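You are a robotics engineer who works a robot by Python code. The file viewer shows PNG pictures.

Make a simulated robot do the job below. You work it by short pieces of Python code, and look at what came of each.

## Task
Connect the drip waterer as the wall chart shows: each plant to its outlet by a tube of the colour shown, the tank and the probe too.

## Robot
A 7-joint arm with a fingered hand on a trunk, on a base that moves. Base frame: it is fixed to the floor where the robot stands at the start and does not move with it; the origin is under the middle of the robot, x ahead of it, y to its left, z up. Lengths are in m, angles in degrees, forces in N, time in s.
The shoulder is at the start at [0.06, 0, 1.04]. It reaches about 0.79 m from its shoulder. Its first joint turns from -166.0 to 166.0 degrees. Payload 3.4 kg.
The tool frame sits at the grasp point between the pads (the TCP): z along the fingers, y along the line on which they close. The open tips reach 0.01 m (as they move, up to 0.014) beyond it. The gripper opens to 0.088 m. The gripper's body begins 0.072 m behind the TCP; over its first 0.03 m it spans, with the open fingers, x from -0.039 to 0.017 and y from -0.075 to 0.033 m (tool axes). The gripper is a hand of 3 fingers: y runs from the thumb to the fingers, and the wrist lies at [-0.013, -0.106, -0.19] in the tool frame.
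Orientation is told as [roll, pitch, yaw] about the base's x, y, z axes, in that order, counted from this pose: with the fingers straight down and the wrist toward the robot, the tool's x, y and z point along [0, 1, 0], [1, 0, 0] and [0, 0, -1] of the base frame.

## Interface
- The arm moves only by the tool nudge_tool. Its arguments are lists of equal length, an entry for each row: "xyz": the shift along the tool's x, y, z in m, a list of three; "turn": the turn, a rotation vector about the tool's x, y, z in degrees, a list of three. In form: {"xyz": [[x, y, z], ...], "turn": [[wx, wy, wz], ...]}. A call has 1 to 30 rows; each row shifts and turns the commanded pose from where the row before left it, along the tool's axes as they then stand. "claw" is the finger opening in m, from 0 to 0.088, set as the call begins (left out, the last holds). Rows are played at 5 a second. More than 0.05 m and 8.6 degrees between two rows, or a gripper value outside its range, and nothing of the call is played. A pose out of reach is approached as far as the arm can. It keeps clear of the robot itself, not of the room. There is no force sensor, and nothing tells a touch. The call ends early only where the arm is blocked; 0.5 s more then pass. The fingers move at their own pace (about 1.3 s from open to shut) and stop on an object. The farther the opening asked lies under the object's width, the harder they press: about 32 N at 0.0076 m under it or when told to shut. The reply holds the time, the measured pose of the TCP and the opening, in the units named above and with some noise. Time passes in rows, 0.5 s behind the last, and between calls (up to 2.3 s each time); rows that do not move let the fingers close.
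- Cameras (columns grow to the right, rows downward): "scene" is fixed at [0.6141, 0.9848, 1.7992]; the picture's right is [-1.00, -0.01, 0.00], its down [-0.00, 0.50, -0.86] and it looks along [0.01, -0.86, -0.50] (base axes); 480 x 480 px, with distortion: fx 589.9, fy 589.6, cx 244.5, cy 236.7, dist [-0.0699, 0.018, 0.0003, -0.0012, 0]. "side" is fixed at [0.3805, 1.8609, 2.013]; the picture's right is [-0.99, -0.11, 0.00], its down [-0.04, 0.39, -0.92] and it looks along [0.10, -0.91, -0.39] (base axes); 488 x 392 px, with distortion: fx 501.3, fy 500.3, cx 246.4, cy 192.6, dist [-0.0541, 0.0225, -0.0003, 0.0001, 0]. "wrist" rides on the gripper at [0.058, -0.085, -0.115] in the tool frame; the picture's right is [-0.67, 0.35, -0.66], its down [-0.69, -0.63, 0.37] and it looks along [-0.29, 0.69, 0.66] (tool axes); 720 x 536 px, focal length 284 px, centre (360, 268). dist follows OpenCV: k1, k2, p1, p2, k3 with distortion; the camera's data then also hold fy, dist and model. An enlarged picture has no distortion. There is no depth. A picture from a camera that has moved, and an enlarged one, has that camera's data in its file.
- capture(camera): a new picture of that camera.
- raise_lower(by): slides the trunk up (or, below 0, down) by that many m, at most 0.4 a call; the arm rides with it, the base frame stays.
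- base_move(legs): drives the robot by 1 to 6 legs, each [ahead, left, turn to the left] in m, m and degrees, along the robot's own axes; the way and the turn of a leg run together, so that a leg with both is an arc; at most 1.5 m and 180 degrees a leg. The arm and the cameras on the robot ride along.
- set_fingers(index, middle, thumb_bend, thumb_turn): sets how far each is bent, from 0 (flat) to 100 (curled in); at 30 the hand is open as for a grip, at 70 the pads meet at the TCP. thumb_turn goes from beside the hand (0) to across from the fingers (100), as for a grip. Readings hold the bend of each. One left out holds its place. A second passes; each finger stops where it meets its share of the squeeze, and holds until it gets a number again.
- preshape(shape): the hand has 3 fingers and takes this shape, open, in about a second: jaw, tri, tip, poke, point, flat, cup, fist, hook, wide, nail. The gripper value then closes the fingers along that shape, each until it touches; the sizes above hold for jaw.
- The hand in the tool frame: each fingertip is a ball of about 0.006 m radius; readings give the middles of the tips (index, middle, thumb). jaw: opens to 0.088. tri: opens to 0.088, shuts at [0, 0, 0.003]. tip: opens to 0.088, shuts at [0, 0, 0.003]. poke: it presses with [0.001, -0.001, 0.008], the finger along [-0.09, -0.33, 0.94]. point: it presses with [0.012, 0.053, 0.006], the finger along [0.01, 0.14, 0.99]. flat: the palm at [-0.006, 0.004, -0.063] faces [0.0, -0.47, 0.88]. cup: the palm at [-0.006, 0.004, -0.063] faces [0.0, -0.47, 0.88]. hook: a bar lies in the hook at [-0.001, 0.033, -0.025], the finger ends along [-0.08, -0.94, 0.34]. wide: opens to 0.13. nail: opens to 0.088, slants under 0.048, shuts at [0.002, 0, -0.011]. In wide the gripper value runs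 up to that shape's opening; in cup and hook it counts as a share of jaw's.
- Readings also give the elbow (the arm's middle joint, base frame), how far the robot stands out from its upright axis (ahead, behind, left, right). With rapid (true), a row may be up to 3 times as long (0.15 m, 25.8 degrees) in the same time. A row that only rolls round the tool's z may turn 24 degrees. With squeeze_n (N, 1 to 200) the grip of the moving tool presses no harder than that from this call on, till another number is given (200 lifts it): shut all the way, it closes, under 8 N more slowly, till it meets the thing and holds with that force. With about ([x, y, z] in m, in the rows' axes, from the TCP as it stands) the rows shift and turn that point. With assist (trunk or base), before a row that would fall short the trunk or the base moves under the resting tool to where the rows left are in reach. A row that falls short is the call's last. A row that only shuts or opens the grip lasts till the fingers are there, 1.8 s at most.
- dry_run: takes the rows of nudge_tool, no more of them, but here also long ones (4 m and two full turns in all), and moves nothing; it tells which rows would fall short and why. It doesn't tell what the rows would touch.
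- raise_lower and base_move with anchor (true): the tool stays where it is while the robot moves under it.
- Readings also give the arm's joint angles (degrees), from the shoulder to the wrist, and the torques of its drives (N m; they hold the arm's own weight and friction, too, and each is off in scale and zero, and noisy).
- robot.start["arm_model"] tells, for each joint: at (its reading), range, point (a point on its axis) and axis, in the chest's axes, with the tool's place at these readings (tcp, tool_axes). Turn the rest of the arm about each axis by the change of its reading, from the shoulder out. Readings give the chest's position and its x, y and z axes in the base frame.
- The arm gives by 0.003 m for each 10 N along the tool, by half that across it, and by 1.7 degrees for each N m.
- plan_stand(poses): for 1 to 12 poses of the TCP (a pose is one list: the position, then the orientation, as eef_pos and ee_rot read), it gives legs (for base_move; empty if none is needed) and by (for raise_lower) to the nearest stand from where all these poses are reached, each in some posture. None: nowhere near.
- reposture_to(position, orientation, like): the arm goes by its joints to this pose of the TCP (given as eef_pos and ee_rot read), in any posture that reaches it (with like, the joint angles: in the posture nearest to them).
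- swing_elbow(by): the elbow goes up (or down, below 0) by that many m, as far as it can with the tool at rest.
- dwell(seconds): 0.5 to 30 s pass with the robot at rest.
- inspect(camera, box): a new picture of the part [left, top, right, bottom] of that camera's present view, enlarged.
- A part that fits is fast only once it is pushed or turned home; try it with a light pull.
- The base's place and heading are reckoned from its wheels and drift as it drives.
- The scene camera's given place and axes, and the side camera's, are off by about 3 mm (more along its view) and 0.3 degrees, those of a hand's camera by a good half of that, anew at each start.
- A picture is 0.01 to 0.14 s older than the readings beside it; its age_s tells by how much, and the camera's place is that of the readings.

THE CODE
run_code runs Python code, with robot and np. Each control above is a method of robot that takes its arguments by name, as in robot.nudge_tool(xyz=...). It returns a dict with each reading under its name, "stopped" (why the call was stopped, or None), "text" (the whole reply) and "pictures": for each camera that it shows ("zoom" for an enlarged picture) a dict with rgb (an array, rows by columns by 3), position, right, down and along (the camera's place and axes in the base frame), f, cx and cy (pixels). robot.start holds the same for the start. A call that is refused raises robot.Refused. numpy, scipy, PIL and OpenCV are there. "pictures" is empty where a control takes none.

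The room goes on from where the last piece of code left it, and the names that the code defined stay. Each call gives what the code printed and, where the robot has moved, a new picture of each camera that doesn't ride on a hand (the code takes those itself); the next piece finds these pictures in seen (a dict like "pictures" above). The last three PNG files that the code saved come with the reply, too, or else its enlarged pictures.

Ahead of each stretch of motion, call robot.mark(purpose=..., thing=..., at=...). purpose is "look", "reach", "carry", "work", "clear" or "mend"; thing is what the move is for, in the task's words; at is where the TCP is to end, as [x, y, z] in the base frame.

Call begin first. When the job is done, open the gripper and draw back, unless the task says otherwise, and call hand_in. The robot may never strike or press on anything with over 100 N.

Request:
begin()

```text
The code runs in /workdir/runs/start0.
clock: 0.0
eef_pos: [0.2217, -0.3081, 1.1878]
ee_rot: [0.0, 0.0, 0.1]
finger_gap: 0.0874
shape: jaw
bend: [30.0, 30.0, 30.0, 97.0]
fingertips: [[0.0061, 0.0488, 0.003], [-0.0092, 0.0504, 0.0029], [0.0, -0.0501, 0.0008]]
joint angles: [76.5, -2.3, -3.5, 84.5, 36.2, 90.3, -77.3]
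joint torques: [0.19, -5.17, 0.4, -6.59, 0.33, 0.02, 0.05]
elbow: [0.0647, -0.0231, 1.3047]
trunk travel left (down, up): [-0.513, 0.077]
robot x, y, heading: [-0.0001, -0.0024, 0.1]
stands out: [0.285, 0.245, 0.24, 0.364]
chest position: [-0.0013, 0.0007, 1.0398]
chest axes: [[1.0, 0.0, 0.0008], [0.0, 1.0, -0.0001], [-0.0008, 0.0001, 1.0]]
at 0 s; pictures: scene, side
```

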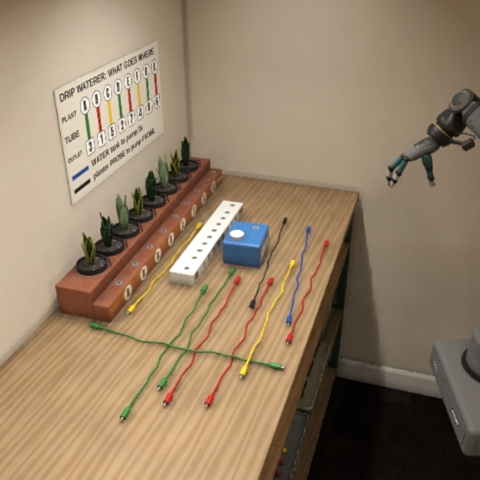

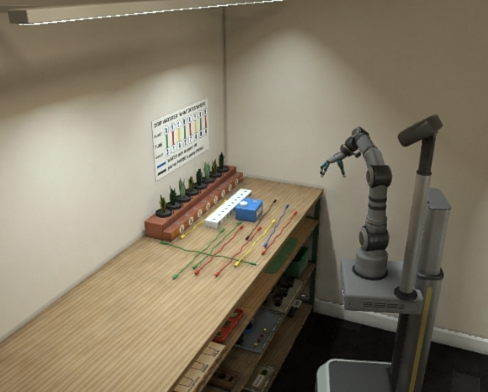

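```python
from PIL import Image
import cv2, json
print(robot.start.keys())
for k,v in robot.start.items():
    if k not in('pictures',): print(k, v)
def save(p,name):
    Image.fromarray(np.asarray(p['rgb']).astype(np.uint8)).save(name)
r=robot.inspect(camera='scene',box=[45,35,175,205]); z=r['pictures']['zoom']; print(z['rgb'].shape,{k:v for k,v in z.items() if k!='rgb'}); save(z,'chart.png')
r=robot.inspect(camera='scene',box=[150,170,290,310]); z=r['pictures']['zoom']; save(z,'pump.png')
r=robot.inspect(camera='scene',box=[50,190,190,330]); z=r['pictures']['zoom']; save(z,'pl.png')
```

```text
dict_keys(['stopped', 'text', 'clock', 'eef_pos', 'ee_rot', 'finger_gap', 'shape', 'bend', 'fingertips', 'joint angles', 'joint torques', 'elbow', 'trunk travel left (down, up)', 'robot x, y, heading', 'stands out', 'chest position', 'chest axes', 'pictures', 'arm_model'])
stopped None
text clock: 0.0
eef_pos: [0.2217, -0.3081, 1.1878]
ee_rot: [0.0, 0.0, 0.1]
finger_gap: 0.0874
shape: jaw
bend: [30.0, 30.0, 30.0, 97.0]
fingertips: [[0.0061, 0.0488, 0.003], [-0.0092, 0.0504, 0.0029], [0.0, -0.0501, 0.0008]]
joint angles: [76.5, -2.3, -3.5, 84.5, 36.2, 90.3, -77.3]
joint torques: [0.19, -5.17, 0.4, -6.59, 0.33, 0.02, 0.05]
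elbow: [0.0647, -0.0231, 1.3047]
trunk travel left (down, up): [-0.513, 0.077]
robot x, y, heading: [-0.0001, -0.0024, 0.1]
stands out: [0.285, 0.245, 0.24, 0.364]
chest position: [-0.0013, 0.0007, 1.0398]
chest axes: [[1.0, 0.0, 0.0008], [0.0, 1.0, -0.0001], [-0.0008, 0.0001, 1.0]]
clock 0.0
eef_pos [0.2217, -0.3081, 1.1878]
ee_rot [0.0, 0.0, 0.1]
finger_gap 0.0874
shape jaw
bend [30.0, 30.0, 30.0, 97.0]
fingertips [[0.0061, 0.0488, 0.003], [-0.0092, 0.0504, 0.0029], [0.0, -0.0501, 0.0008]]
joint angles [76.5, -2.3, -3.5, 84.5, 36.2, 90.3, -77.3]
joint torques [0.19, -5.17, 0.4, -6.59, 0.33, 0.02, 0.05]
elbow [0.0647, -0.0231, 1.3047]
trunk travel left (down, up) [-0.513, 0.077]
robot x, y, heading [-0.0001, -0.0024, 0.1]
stands out [0.285, 0.245, 0.24, 0.364]
chest position [-0.0013, 0.0007, 1.0398]
chest axes [[1.0, 0.0, 0.0008], [0.0, 1.0, -0.0001], [-0.0008, 0.0001, 1.0]]
arm_model {'at': [76.48, -2.32, -3.51, 84.51, 36.19, 90.29, -77.34], 'range': [[-164.0, 164.0], [-84.0, 118.0], [-147.0, 147.0], [2.0, 147.0], [-164.0, 164.0], [-115.0, 115.0], [-172.0, 172.0]], 'point': [[0.0607, -0.0001, -0.1532], [0.0608, -0.0001, 0.0003], [0.0602, 0.0029, 0.0784], [0.0645, -0.0236, 0.2618], [0.0808, -0.116, 0.3093], [0.1171, -0.3221, 0.3379], [0.1592, -0.3221, 0.2819]], 'axis': [[-0.0008, 0.0001, -1.0], [0.9723, 0.2338, -0.0008], [-0.0087, 0.0392, 0.9992], [0.9847, 0.174, 0.0017], [0.1721, -0.9757, 0.1356], [0.7798, 0.2191, 0.5864], [0.601, 0.0001, -0.7993]], 'slides': [False, False, False, False, False, False, False], 'tcp': [0.2228, -0.3094, 0.148], 'tool_axes': [[0.0, 1.0, 0.0001], [1.0, 0.0, -0.001], [-0.001, 0.0001, -1.0]]}
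(480, 480, 3) {'position': array([0.6141, 0.9848, 1.7992]), 'right': array([-1.    , -0.0082,  0.    ]), 'down': array([-0.0041,  0.5032, -0.8641]), 'along': array([ 0.0071, -0.8641, -0.5032]), 'f': 1635.0, 'cx': 616.7, 'cy': 568.0, 'age_s': 0.103}
at 0 s; pictures: chart.png, pump.png, pl.png
```

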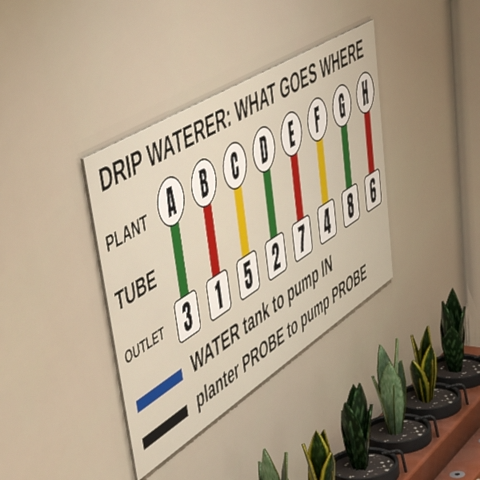

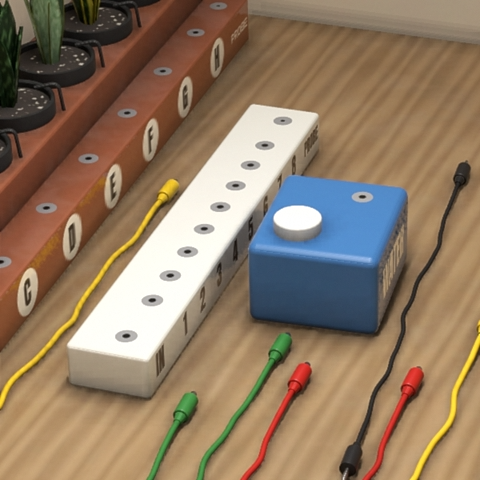

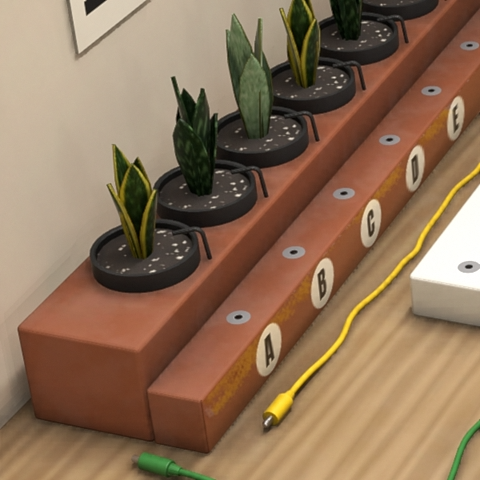

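```python
def zoom(cam,box,name=None):
    r=robot.inspect(camera=cam,box=box); z=r['pictures']['zoom']
    if name: save(z,name)
    return z
a=zoom('scene',[90,290,230,430],'a.png')
b=zoom('scene',[200,270,340,410],'b.png')
c=zoom('scene',[220,200,340,320],'c.png')
```

```text
at 0 s; pictures: a.png, b.png, c.png
```

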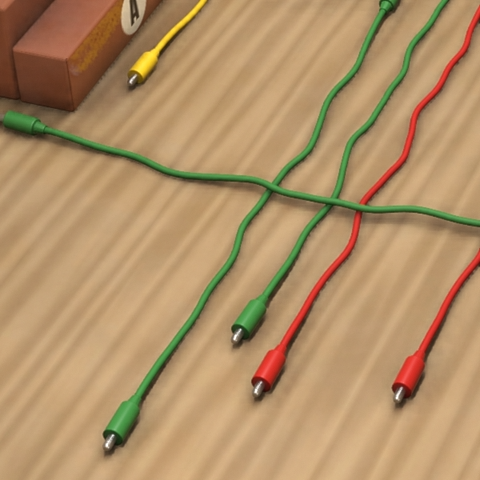

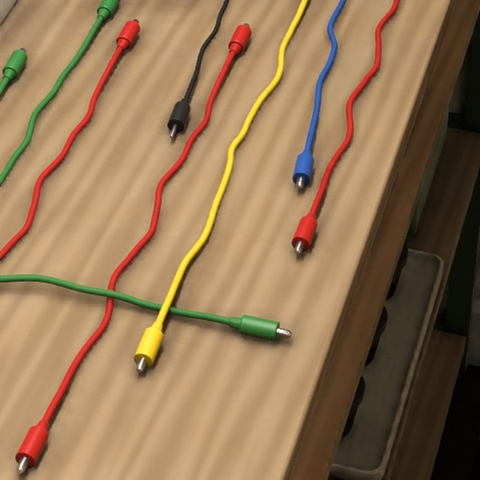

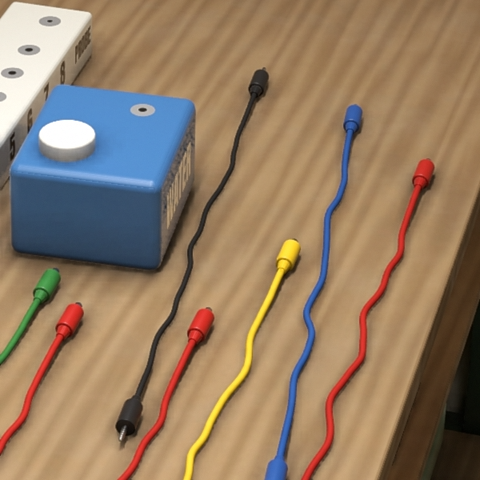

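```python
a=zoom('side',[135,150,315,300],'a.png')
b=zoom('side',[300,110,400,210],'b.png')
r=robot.capture(camera='wrist'); w=r['pictures']['wrist']; save(w,'c.png'); print({k:v for k,v in w.items() if k!='rgb'}); print(a['rgb'].shape)
```

```text
{'position': array([ 0.136 , -0.2504,  1.3039]), 'right': array([ 0.3481, -0.6703,  0.6554]), 'down': array([-0.6295, -0.6852, -0.3665]), 'along': array([ 0.6947, -0.2849, -0.6604]), 'f': 284.5, 'cx': 360.0, 'cy': 268.0, 'age_s': 0.096}
(392, 488, 3)
at 0 s; pictures: a.png, b.png, c.png
```

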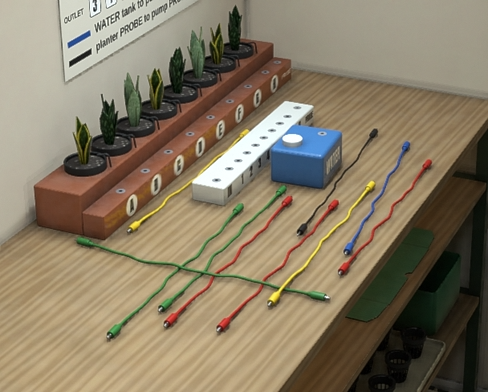

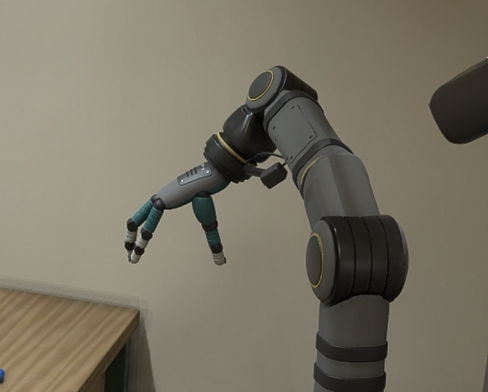

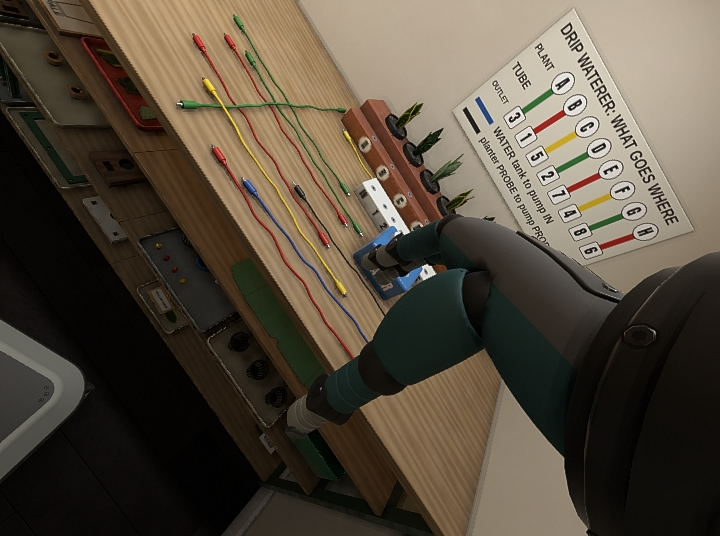

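```python
from scipy.spatial.transform import Rotation as Rot
from scipy.optimize import least_squares
np.set_printoptions(precision=4,suppress=True,linewidth=160)
def camR(p): 
    M=np.array([p['right'],p['down'],p['along']],float)
    U,_,Vt=np.linalg.svd(M); return U@Vt
def ray(p,u,v):
    d=camR(p).T@np.array([(u-p['cx'])/p['f'],(v-p['cy'])/p['f'],1.0]); return np.array(p['position'],float),d/np.linalg.norm(d)
def proj(p,X):
    X=np.asarray(X,float); c=(X-np.array(p['position']))@camR(p).T
    return np.stack([p['cx']+p['f']*c[...,0]/c[...,2],p['cy']+p['f']*c[...,1]/c[...,2]],-1)
def tri(rays):
    A=np.zeros((3,3));b=np.zeros(3)
    for o,d in rays:
        P=np.eye(3)-np.outer(d,d);A+=P;b+=P@o
    X=np.linalg.solve(A,b)
    return X,[float(np.linalg.norm(np.cross(X-o,d))) for o,d in rays]
def onz(p,u,v,z):
    o,d=ray(p,u,v); return o+d*(z-o[2])/d[2]
print({k:v for k,v in robot.start['pictures']['scene'].items() if k!='rgb'})
W1=zoom('wrist',[160,0,400,179],'a.png')
W2=zoom('wrist',[270,90,510,269],'b.png')
W3=zoom('wrist',[200,170,440,349],'c.png')
print({k:v for k,v in W1.items() if k!='rgb'},W1['rgb'].shape)
```

```text
{'position': array([0.6141, 0.9848, 1.7992]), 'right': array([-1.    , -0.0082,  0.    ]), 'down': array([-0.0041,  0.5032, -0.8641]), 'along': array([ 0.0071, -0.8641, -0.5032]), 'f': 589.9, 'cx': 244.5, 'cy': 236.7, 'fy': 589.6, 'dist': array([-0.0699,  0.018 ,  0.0003, -0.0012,  0.    ]), 'model': 'radial', 'age_s': 0.103}
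{'position': array([ 0.136 , -0.2504,  1.3039]), 'right': array([ 0.3481, -0.6703,  0.6554]), 'down': array([-0.6295, -0.6852, -0.3665]), 'along': array([ 0.6947, -0.2849, -0.6604]), 'f': 852.0, 'cx': 599.6, 'cy': 802.5, 'age_s': 0.096} (536, 720, 3)
at 0 s; pictures: a.png, b.png, c.png
```

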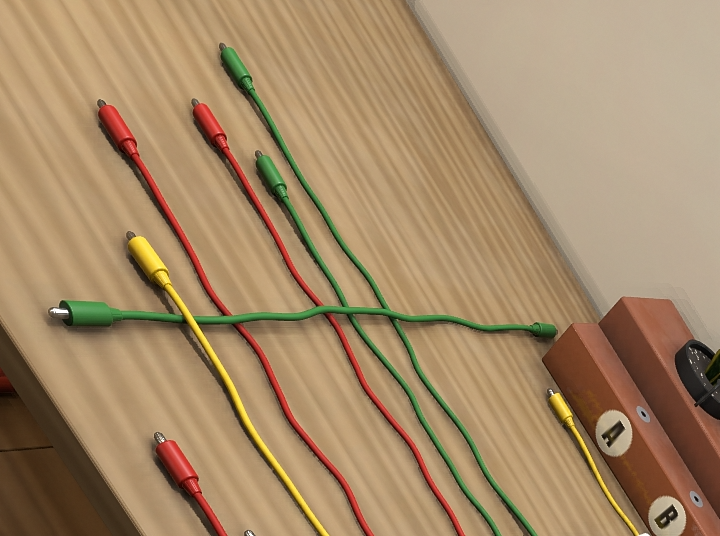

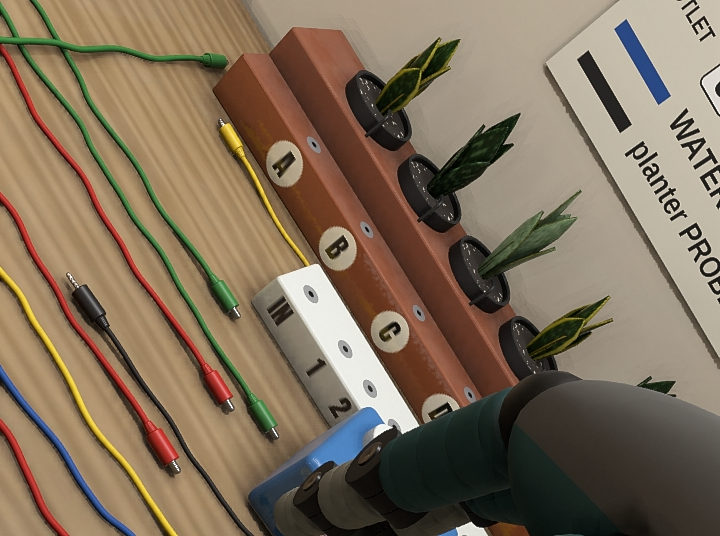

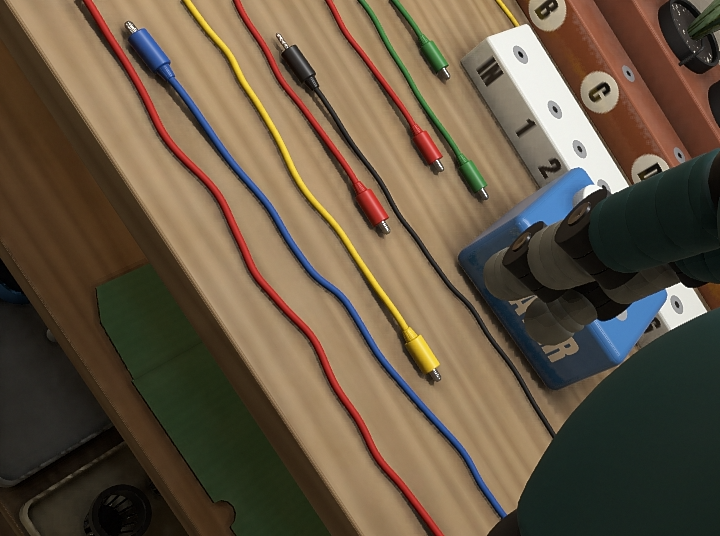

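```python
import time
t=time.time()
S1=zoom('scene',[160,195,250,285],'a.png')
print(time.time()-t)
S2=zoom('scene',[100,220,190,310],'b.png')
S3=zoom('scene',[150,160,240,250],'c.png')
print(S1['f'],S1['cx'],S1['cy'])
```

```text
1.4028408527374268
3141.4 450.6 222.4
at 0 s; pictures: a.png, b.png, c.png
```

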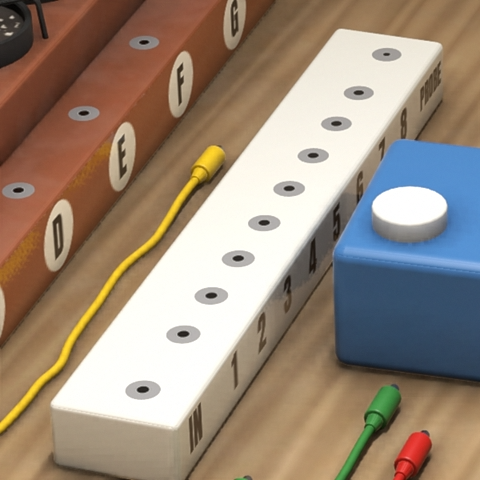

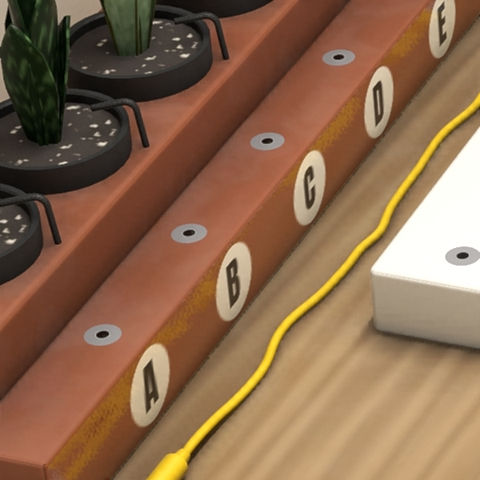

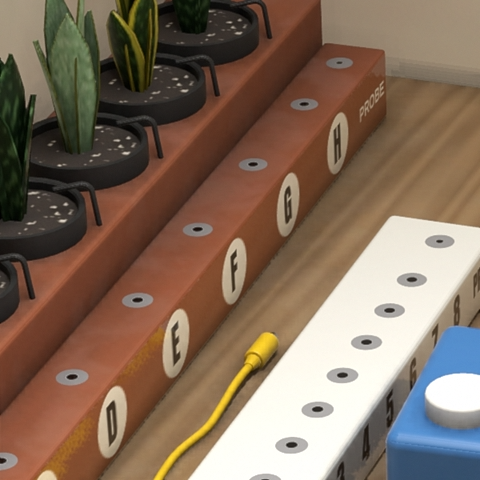

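```python
def refine(p,u,v,r=5):
    g=np.asarray(p['rgb']).astype(float).mean(2)
    for _ in range(3):
        u0,v0=int(round(u)),int(round(v))
        sub=g[max(v0-r,0):v0+r+1,max(u0-r,0):u0+r+1]
        lo,hi=sub.min(),np.percentile(sub,80)
        w=np.clip((hi-sub)/(hi-lo)-0.4,0,None)
        yy,xx=np.mgrid[max(v0-r,0):max(v0-r,0)+sub.shape[0],max(u0-r,0):max(u0-r,0)+sub.shape[1]]
        u,v=(w*xx).sum()/w.sum(),(w*yy).sum()/w.sum()
    return u,v
obs={'A':[(S2,103,334),(W2,314,145)],'B':[(S2,189,233),(W2,367,230)],'C':[(S2,267,141),(W2,419,312)],'D':[(S2,339,57),(W2,469,395)],
'IN':[(S1,143,390),(W2,310,294)],'1':[(S1,183,334),(W2,346,349)],'2':[(S1,211,296),(W2,370,388)],'8':[(S1,358,93),(W3,676,304)]}
for k,o in obs.items():
    rs=[ray(p,*refine(p,u,v,4)) for p,u,v in o]
    print(k,*tri(rs))
T1=zoom('scene',[100,350,180,430],'a.png')
T2=zoom('scene',[200,335,290,425],'b.png')
T3=zoom('scene',[240,265,330,355],'c.png')
```

```text
A [ 0.945  -0.2568  0.9347] [0.0029064003176564233, 0.002906400317656653]
B [ 0.9186 -0.3466  0.935 ] [0.0030432215512199183, 0.003043221551219707]
C [ 0.8921 -0.4363  0.9352] [0.0031703919584600876, 0.0031703919584596335]
D [ 0.8657 -0.5261  0.9355] [0.003241872514761061, 0.0032418725147609923]
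IN [ 0.7794 -0.3416  0.9255] [0.002840749529688164, 0.0028407495296878787]
1 [ 0.7633 -0.3939  0.9257] [0.002961103358709994, 0.0029611033587102586]
2 [ 0.7516 -0.4318  0.9258] [0.0030163891214465464, 0.0030163891214462814]
8 [ 0.6737 -0.5686  0.961 ] [0.016237181854880267, 0.01623718185487999]
at 0 s; pictures: a.png, b.png, c.png
```

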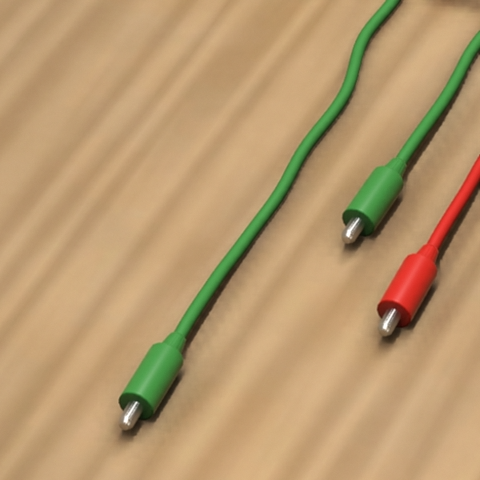

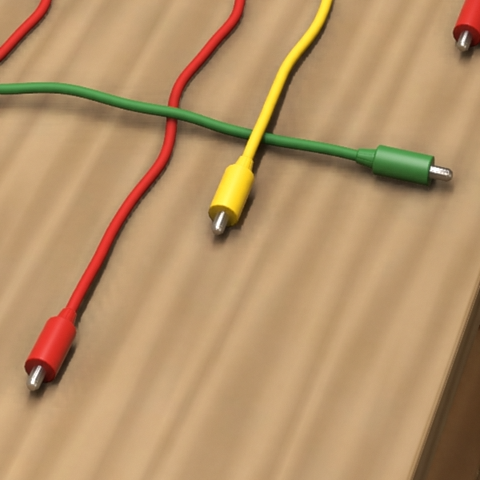

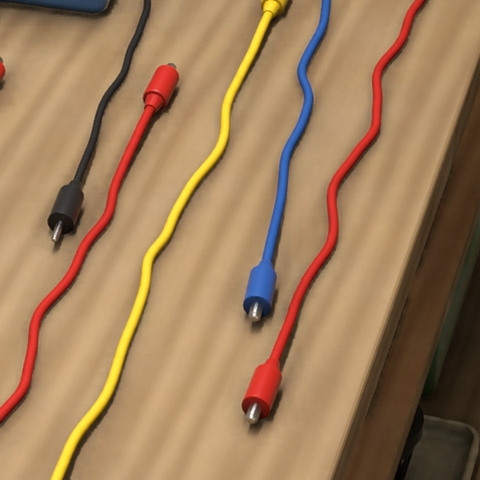

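```python
tips={'g1a':[(T1,126,428),(W1,221,44)],'g2a':[(T1,347,241),(W1,257,151)],'r1a':[(T1,384,334),(W1,194,99)],'r2a':[(T2,32,389),(W1,99,100)],
'y1a':[(T2,217,234),(W1,128,232)],'g3a':[(T2,452,175),(W1,48,312)],'r3a':[(T3,251,422),(W1,157,433)],'ba':[(T3,255,320),(W3,126,22)],'ka':[(T3,55,241),(W3,277,34)]}
for k,o in tips.items():
    print(k,*tri([ray(p,u,v) for p,u,v in o]))
# top-down mosaic of the scene cam at table height
def mosaic(cam,boxes):
    return [zoom(cam,b) for b in boxes]
boxes=[[x,y,x+100,y+100] for x in range(50,330,90) for y in range(150,420,90)]
t=time.time();MS=mosaic('scene',boxes);print(time.time()-t)
def topdown(ims,z,x0=0.35,x1=1.15,y0=-1.1,y1=0.2,res=0.001):
    xs=np.arange(x1,x0,-res); ys=np.arange(y1,y0,-res)
    X,Y=np.meshgrid(xs,ys,indexing='ij'); P=np.stack([X,Y,np.full_like(X,z)],-1)
    out=np.zeros(X.shape+(3,),np.uint8); best=np.zeros(X.shape)
    for p in ims:
        uv=proj(p,P).astype(np.float32); h,w=p['rgb'].shape[:2]
        m=np.minimum(np.minimum(uv[...,0],w-1-uv[...,0]),np.minimum(uv[...,1],h-1-uv[...,1]))
        im=cv2.remap(np.asarray(p['rgb']).astype(np.uint8),uv[...,0],uv[...,1],cv2.INTER_LINEAR)
        s=m>best; out[s]=im[s]; best[s]=m[s]
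    out=np.ascontiguousarray(out)
    for x in np.arange(np.ceil(x0*10)/10,x1,0.1):
        r=int((x1-x)/res); cv2.line(out,(0,r),(12,r),(255,255,255),1); cv2.putText(out,'%.1f'%x,(14,r+4),0,0.4,(255,255,255))
    for y in np.arange(np.ceil(y0*10)/10,y1,0.1):
        c=int((y1-y)/res); cv2.line(out,(c,0),(c,12),(255,255,255),1); cv2.putText(out,'%.1f'%y,(c-12,24),0,0.4,(255,255,255))
    return out
Image.fromarray(topdown(MS,0.897)).save('a.png')
```

```text
g1a [0.8674 0.1625 0.8895] [0.0013506479269354537, 0.0013506479269355819]
g2a [0.8042 0.0764 0.8902] [0.0015299314194282183, 0.0015299314194281556]
r1a [0.7856 0.1202 0.8902] [0.0011979837565324278, 0.0011979837565321866]
r2a [0.6995 0.1246 0.8902] [0.0013425130617685547, 0.001342513061768348]
y1a [0.6292 0.0395 0.8899] [0.0012418023746682452, 0.0012418023746683722]
g3a [0.5306 0.0058 0.8915] [0.0016859969254300075, 0.001685996925429881]
r3a [ 0.5225 -0.0742  0.8917] [0.0010496986081592558, 0.001049698608159116]
ba [ 0.5166 -0.144   0.8921] [0.0014015659438539338, 0.001401565943854022]
ka [ 0.6082 -0.2024  0.8917] [0.0016539936754764778, 0.001653993675476395]
9.7471284866333
at 0 s; pictures: a.png
```

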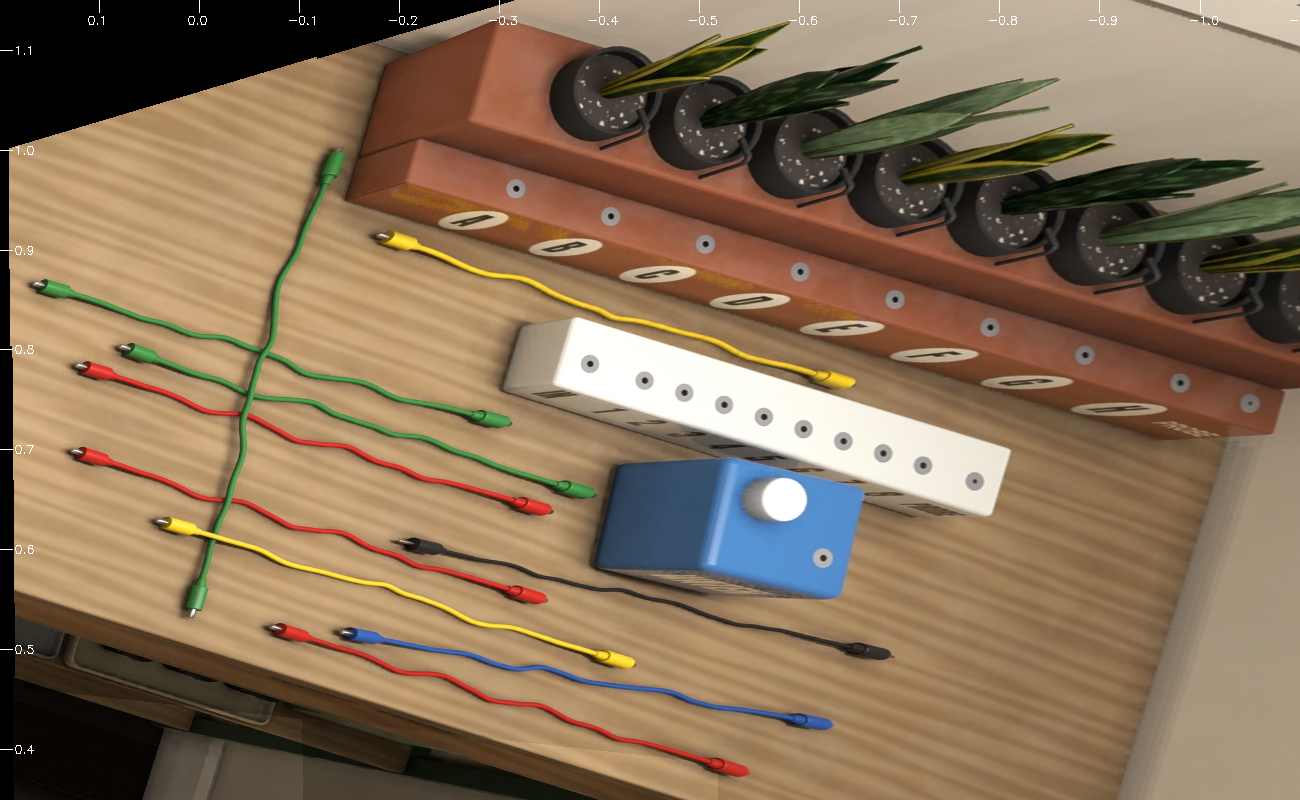

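```python
Z1=zoom('side',[250,230,450,392],'a.png')
Z2=zoom('wrist',[0,200,440,536],'b.png')
Z3=zoom('scene',[370,80,480,200],'c.png')
```

```text
at 0 s; pictures: a.png, b.png, c.png
```

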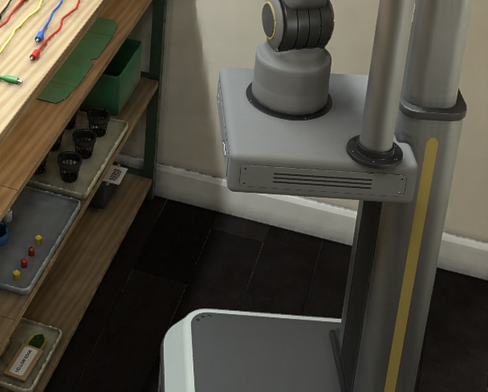

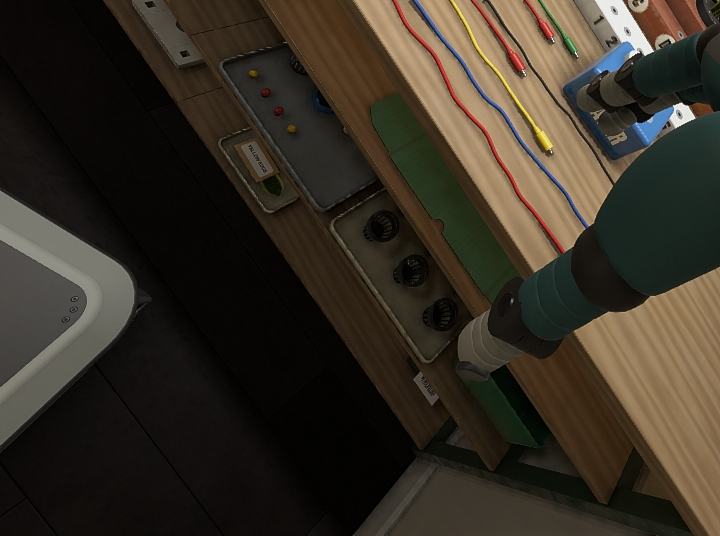

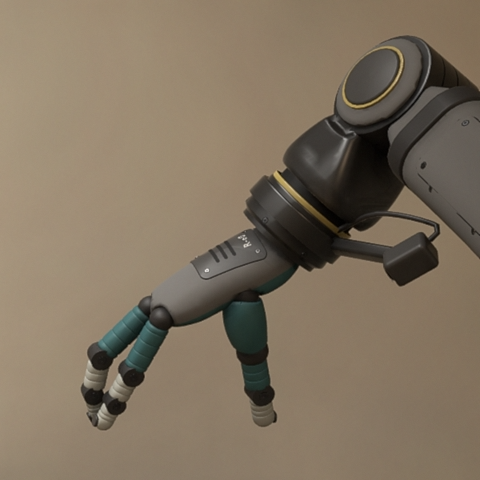

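```python
D1=zoom('side',[170,180,260,252],'a.png')
D2=zoom('side',[165,228,275,288],'b.png')
D3=zoom('side',[305,140,365,188],'c.png')
```

```text
at 0 s; pictures: a.png, b.png, c.png
```

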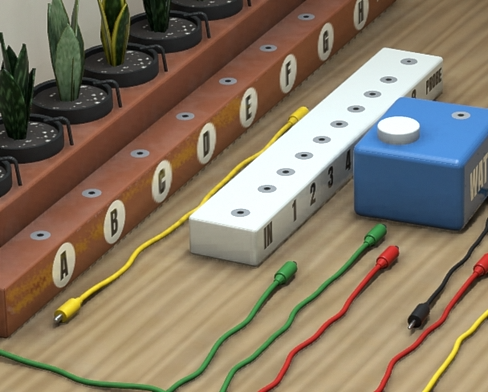

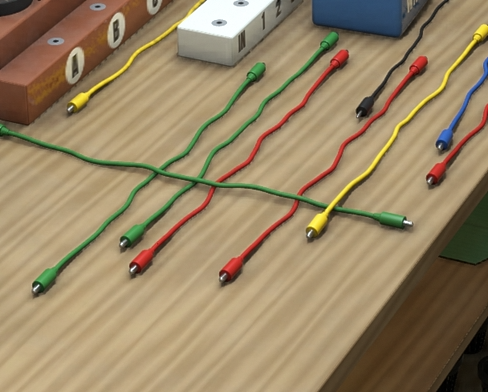

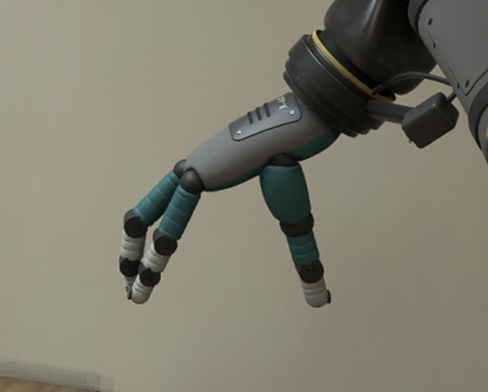

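```python
F1=zoom('scene',[375,135,445,205],'a.png')
K1=zoom('scene',[210,205,290,285],'b.png')
K2=zoom('wrist',[340,220,460,310],'c.png')
```

```text
at 0 s; pictures: a.png, b.png, c.png
```

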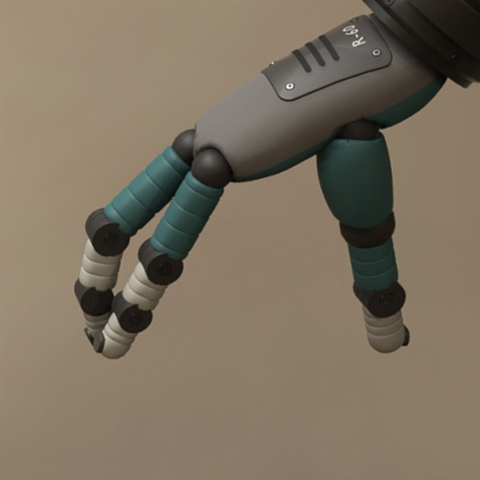

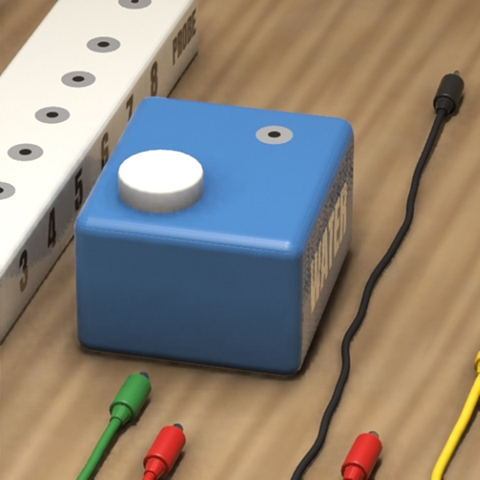

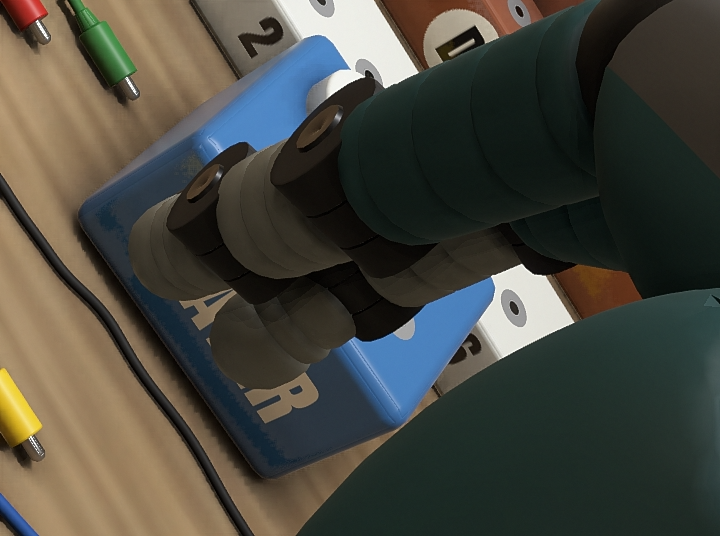

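```python
def rf(p,u,v,r=3): return (p,)+refine(p,u,v,r)
OBS={
'A':[('s',rf(S2,103,334,4)),('w',rf(W2,314,145)),('d',rf(D1,40,235,2))],
'B':[('s',rf(S2,189,233,4)),('w',rf(W2,367,230)),('d',rf(D1,92,193,2))],
'C':[('s',rf(S2,267,141,4)),('w',rf(W2,419,312)),('d',rf(D1,140,153,2))],
'D':[('s',rf(S2,339,57,4)),('w',rf(W2,469,395)),('d',rf(D1,185,116,2))],
'E':[('s',rf(S3,137,300,4)),('d',rf(D1,228,81,2))],
'F':[('s',rf(S3,198,229,4)),('d',rf(D1,268,48,2))],
'G':[('s',rf(S3,253,164,4)),('d',rf(D1,306,16,2))],
'H':[('s',rf(S3,304,104,4))],
'PP':[('s',rf(S3,339,63,3))],
'IN':[('s',rf(S1,143,390,4)),('w',rf(W2,310,294)),('d',rf(D1,240,212,2))],
'1':[('s',rf(S1,183,334,4)),('w',rf(W2,346,349)),('d',rf(D1,267,188,2))],
'2':[('s',rf(S1,211,296,4)),('w',rf(W2,370,388)),('d',rf(D1,286,171,2))],
'3':[('s',rf(S1,238,258,4)),('d',rf(D1,304,155,2))],
'4':[('s',rf(S1,264,223,4)),('d',rf(D1,321,139,2))],
'5':[('s',rf(S1,289,188,4)),('d',rf(D1,339,124,2))],
'6':[('s',rf(S1,313,155,4)),('w',rf(K2,514,307,6)),('d',rf(D1,355,108,2))],
'7':[('s',rf(S1,336,123,4)),('d',rf(D1,372,94,2))],
'8':[('s',rf(S1,358,93,4)),('d',rf(D1,388,79,2))],
'PR':[('s',rf(S1,386,54,3)),('d',rf(D1,408,61,2))],
'T':[('s',rf(K1,274,134,4)),('d',rf(D1,461,115,2))],
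'g1a':[('s',(T1,127,427)),('w',(W1,222,45)),('d',(D2,35,293))],
'g2a':[('s',(T1,348,240)),('w',(W1,258,152)),('d',(D2,123,248))],
'r1a':[('s',(T1,385,333)),('w',(W1,195,100)),('d',(D2,132,274))],
'r2a':[('s',(T2,33,388)),('w',(W1,100,101)),('d',(D2,222,284))],
'y1a':[('s',(T2,217,233)),('w',(W1,129,233)),('d',(D2,310,238))],
'g3a':[('s',(T2,452,175)),('w',(W1,48,312)),('d',(D2,413,224))],
'r3a':[('s',(T3,251,421)),('w',(W1,157,434)),('d',(D2,430,186))],
'ba':[('s',(T3,255,319)),('w',(W3,126,22)),('d',(D2,439,150))],
'ka':[('s',(T3,55,241)),('w',(W3,277,34)),('d',(D2,358,118))],
}
names=list(OBS)
r0=robot.start
def toolR(rpy):
    R0=np.array([[0,1,0],[1,0,0],[0,0,-1.]]).T
    return Rot.from_euler('xyz',rpy,degrees=True).as_matrix()@R0
Rt=toolR(r0['ee_rot']); ft=np.array(r0['eef_pos'])+np.array(r0['fingertips'])@Rt.T
print(ft, proj(F1,ft), proj(D3,ft))
def cproj(p,X,dl):
    R=camR(p)@Rot.from_rotvec(dl[3:]).as_matrix().T
    c=R@(X-np.array(p['position'])-dl[:3]); return np.array([p['cx']+p['f']*c[0]/c[2],p['cy']+p['f']*c[1]/c[2]]),c[2]
X0=[]
for k in names:
    if len(OBS[k])>1 and any(c=='w' for c,_ in OBS[k]): X0.append(tri([ray(*o) for c,o in OBS[k]])[0])
    else: X0.append(onz(*OBS[k][0][1],0.935 if k[0] in 'EFGHP' else 0.926))
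X0=np.array(X0)
FT=[('s',F1,0,(112,342)),('s',F1,2,(385,335)),('d',D3,0,(140,294)),('d',D3,2,(316,297))]
def res(x):
    dl={'s':x[:6],'d':x[6:12],'w':x[12:18]}; X=x[18:].reshape(-1,3); r=[]
    for c,(sp,sr) in {'s':(0.003,0.3),'d':(0.003,0.3),'w':(0.002,0.2)}.items():
        r+=list(dl[c][:3]/sp)+list(np.degrees(dl[c][3:])/sr)
    for k,P in zip(names,X):
        for c,(p,u,v) in OBS[k]:
            uv,z=cproj(p,P,dl[c]); r+=list((uv-[u,v])/(0.4 if not k.endswith('a') else 1.5))
    for c,p,i,uv0 in FT:
        uv,z=cproj(p,ft[i],dl[c]); r+=list((uv-uv0)/4)
    for grp,s in((['A','B','C','D','E','F','G','H','PP'],0.00005),(['IN','1','2','3','4','5','6','7','8','PR'],0.00005),([k for k in names if k.endswith('a')],0.0006)):
        z=np.array([X[names.index(k),2] for k in grp]); r+=list((z-z.mean())/s)
    return np.array(r)
sol=least_squares(res,np.r_[np.zeros(18),X0.ravel()],x_scale=1e-3)
print(sol.cost); x=sol.x
for i,c in enumerate('sdw'): print(c,x[6*i:6*i+3],np.degrees(x[6*i+3:6*i+6]))
XS=dict(zip(names,x[18:].reshape(-1,3)))
for k in names: print(k,XS[k])
cov=np.linalg.inv(sol.jac.T@sol.jac); print(np.sqrt(np.diag(cov))[18:].reshape(-1,3)[[0,9,19,20]])
```

```text
[[ 0.2705 -0.3019  1.1848]
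 [ 0.2721 -0.3172  1.1849]
 [ 0.1716 -0.3082  1.187 ]] [[108.1645 370.2666]
 [ 94.9652 351.752 ]
 [380.0399 358.1818]] [[135.1462 295.2948]
 [131.4955 285.3536]
 [312.0147 294.5502]]
15.254156785542637
s [-0.001   0.003  -0.0036] [ 0.1498 -0.0708  0.0834]
d [ 0.0022 -0.0011  0.0011] [0.0353 0.1407 0.0576]
w [-0.0009  0.0006 -0.0018] [ 0.0278 -0.1025  0.141 ]
A [ 0.9481 -0.2529  0.9302]
B [ 0.9217 -0.343   0.9302]
C [ 0.8953 -0.4332  0.9302]
D [ 0.869  -0.5234  0.9302]
E [ 0.8424 -0.6135  0.9302]
F [ 0.816  -0.7038  0.9302]
G [ 0.7896 -0.7937  0.9302]
H [ 0.7633 -0.884   0.9302]
PP [ 0.7437 -0.95    0.9302]
IN [ 0.7827 -0.3385  0.9201]
1 [ 0.7667 -0.3911  0.9201]
2 [ 0.7549 -0.4293  0.9201]
3 [ 0.7433 -0.4677  0.9201]
4 [ 0.7317 -0.506   0.9201]
5 [ 0.7199 -0.5441  0.9201]
6 [ 0.7084 -0.5825  0.9201]
7 [ 0.6966 -0.6205  0.9201]
8 [ 0.6849 -0.6588  0.9201]
PR [ 0.6697 -0.7085  0.9201]
T [ 0.5961 -0.5001  0.9555]
g1a [0.8692 0.1676 0.8855]
g2a [0.8062 0.081  0.8856]
r1a [0.7874 0.125  0.8856]
r2a [0.7014 0.1296 0.8855]
y1a [0.6313 0.044  0.8852]
g3a [0.5332 0.0107 0.8858]
r3a [ 0.5247 -0.0703  0.8854]
ba [ 0.5194 -0.1404  0.8856]
ka [ 0.6111 -0.1988  0.8855]
[[0.0014 0.0027 0.002 ]
 [0.0012 0.0026 0.0018]
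 [0.0011 0.0041 0.0023]
 [0.0016 0.0023 0.0018]]
at 0 s; pictures: none, as the robot has not moved
```

```python
DL={'scene':x[:6].copy(),'side':x[6:12].copy(),'wrist0':x[12:18].copy()}
def fix(p,dl):
    q=dict(p); R=camR(p)@Rot.from_rotvec(dl[3:]).as_matrix().T
    q['right'],q['down'],q['along']=R; q['position']=np.array(p['position'])+dl[:3]; return q
sc=lambda p:fix(p,DL['scene']); sd=lambda p:fix(p,DL['side']); w0=lambda p:fix(p,DL['wrist0'])
tv=XS['A']-XS['H']; tv[2]=0; tv/=np.linalg.norm(tv); nv=np.array([tv[1],-tv[0],0]); UP=np.array([0,0,1.])
TH=np.degrees(np.arctan2(nv[1],nv[0])); print(TH)
B2T=np.array([nv,tv,UP])
def T(X): return np.asarray(X)@B2T.T
def Bf(X): return np.asarray(X)@B2T
for k in names: print(k,T(XS[k]))
ZT=0.878
print('table edge',T(onz(sc(T2),478,290,ZT)),T(onz(sc(T2),408,478,ZT)),T(onz(w0(Z2),348,0,ZT)),T(onz(w0(Z2),700,520,ZT)))
for nm,a,b in[('shelf2 corner',(157,80),(491,470)),('shelf3 corner',(152,180),(420,449))]:
    X,e=tri([ray(sd(Z1),*a),ray(w0(Z2),*b)]); print(nm,T(X),e)
X,e=tri([ray(sd(Z1),202,317),ray(w0(Z2),72,310)]); print('base screws',X,e)
zb=X[2]
for uv in[(0,190),(60,225),(120,262),(135,295),(125,330),(60,392),(0,450)]: print(uv,onz(w0(Z2),*uv,zb-0.03),onz(w0(Z2),*uv,zb-0.1))
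```

```text
-16.324839368937397
A [0.981  0.0238 0.9302]
B [ 0.981  -0.0701  0.9302]
C [ 0.981  -0.1641  0.9302]
D [ 0.9811 -0.258   0.9302]
E [ 0.9809 -0.3519  0.9302]
F [ 0.9809 -0.4461  0.9302]
G [ 0.9808 -0.5398  0.9302]
H [ 0.981  -0.6338  0.9302]
PP [ 0.9808 -0.7026  0.9302]
IN [ 0.8463 -0.1049  0.9201]
1 [ 0.8457 -0.1599  0.9201]
2 [ 0.8452 -0.1998  0.9201]
3 [ 0.8448 -0.2399  0.9201]
4 [ 0.8444 -0.2799  0.9201]
5 [ 0.8438 -0.3198  0.9201]
6 [ 0.8436 -0.36    0.9201]
7 [ 0.8429 -0.3997  0.9201]
8 [ 0.8425 -0.4397  0.9201]
PR [ 0.8418 -0.4916  0.9201]
T [ 0.7126 -0.3124  0.9555]
g1a [0.787  0.4052 0.8855]
g2a [0.7509 0.3043 0.8856]
r1a [0.7205 0.3413 0.8856]
r2a [0.6367 0.3215 0.8855]
y1a [0.5935 0.2197 0.8852]
g3a [0.5087 0.1601 0.8858]
r3a [0.5233 0.08   0.8854]
ba [0.538  0.0112 0.8856]
ka [ 0.6423 -0.0191  0.8855]
table edge [0.4851 0.2133 0.878 ] [0.4885 0.3159 0.878 ] [ 0.4762 -0.015   0.878 ] [ 0.4728 -0.716   0.878 ]
shelf2 corner [ 0.4788 -0.7461  0.3911] [0.0016009120753634714, 0.0016009120753635907]
shelf3 corner [ 0.4781 -0.7493  0.0755] [0.0009890102778965188, 0.0009890102778964465]
base screws [ 0.1584 -0.1449  0.2432] [0.00107016188079621, 0.0010701618807962563]
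(0, 190) [0.2352 0.0592 0.2132] [0.2417 0.0791 0.1432]
(60, 225) [ 0.2375 -0.0317  0.2132] [ 0.2441 -0.0176  0.1432]
(120, 262) [ 0.2377 -0.1324  0.2132] [ 0.2443 -0.1248  0.1432]
(135, 295) [ 0.2117 -0.1871  0.2132] [ 0.2166 -0.183   0.1432]
(125, 330) [ 0.1684 -0.2168  0.2132] [ 0.1706 -0.2147  0.1432]
(60, 392) [ 0.075  -0.2183  0.2132] [ 0.0712 -0.2163  0.1432]
(0, 450) [ 0.0018 -0.2202  0.2132] [-0.0068 -0.2183  0.1432]
at 0 s; pictures: none, as the robot has not moved
```

```python
def crop(p,u,v,hw,scale,name=None):
    im=np.asarray(p['rgb']).astype(np.uint8)
    M=np.array([[scale,0,-(u-hw)*scale],[0,scale,-(v-hw)*scale]],float)
    o=cv2.warpAffine(im,M,(int(2*hw*scale),int(2*hw*scale)),flags=cv2.INTER_CUBIC)
    q=dict(p); q['rgb']=o; q['f']=p['f']*scale; q['cx']=(p['cx']-(u-hw))*scale; q['cy']=(p['cy']-(v-hw))*scale
    if name: save(q,name)
    return q
PZ=zoom('wrist',[165,60,245,120]); save(PZ,'a.png')
KZ=zoom('wrist',[270,165,350,225]); save(KZ,'b.png')
P2=zoom('scene',[255,350,290,385],'c.png')
print(PZ['f'],P2['f'])
```

```text
2541.8 7990.3
at 0 s; pictures: a.png, b.png, c.png
```

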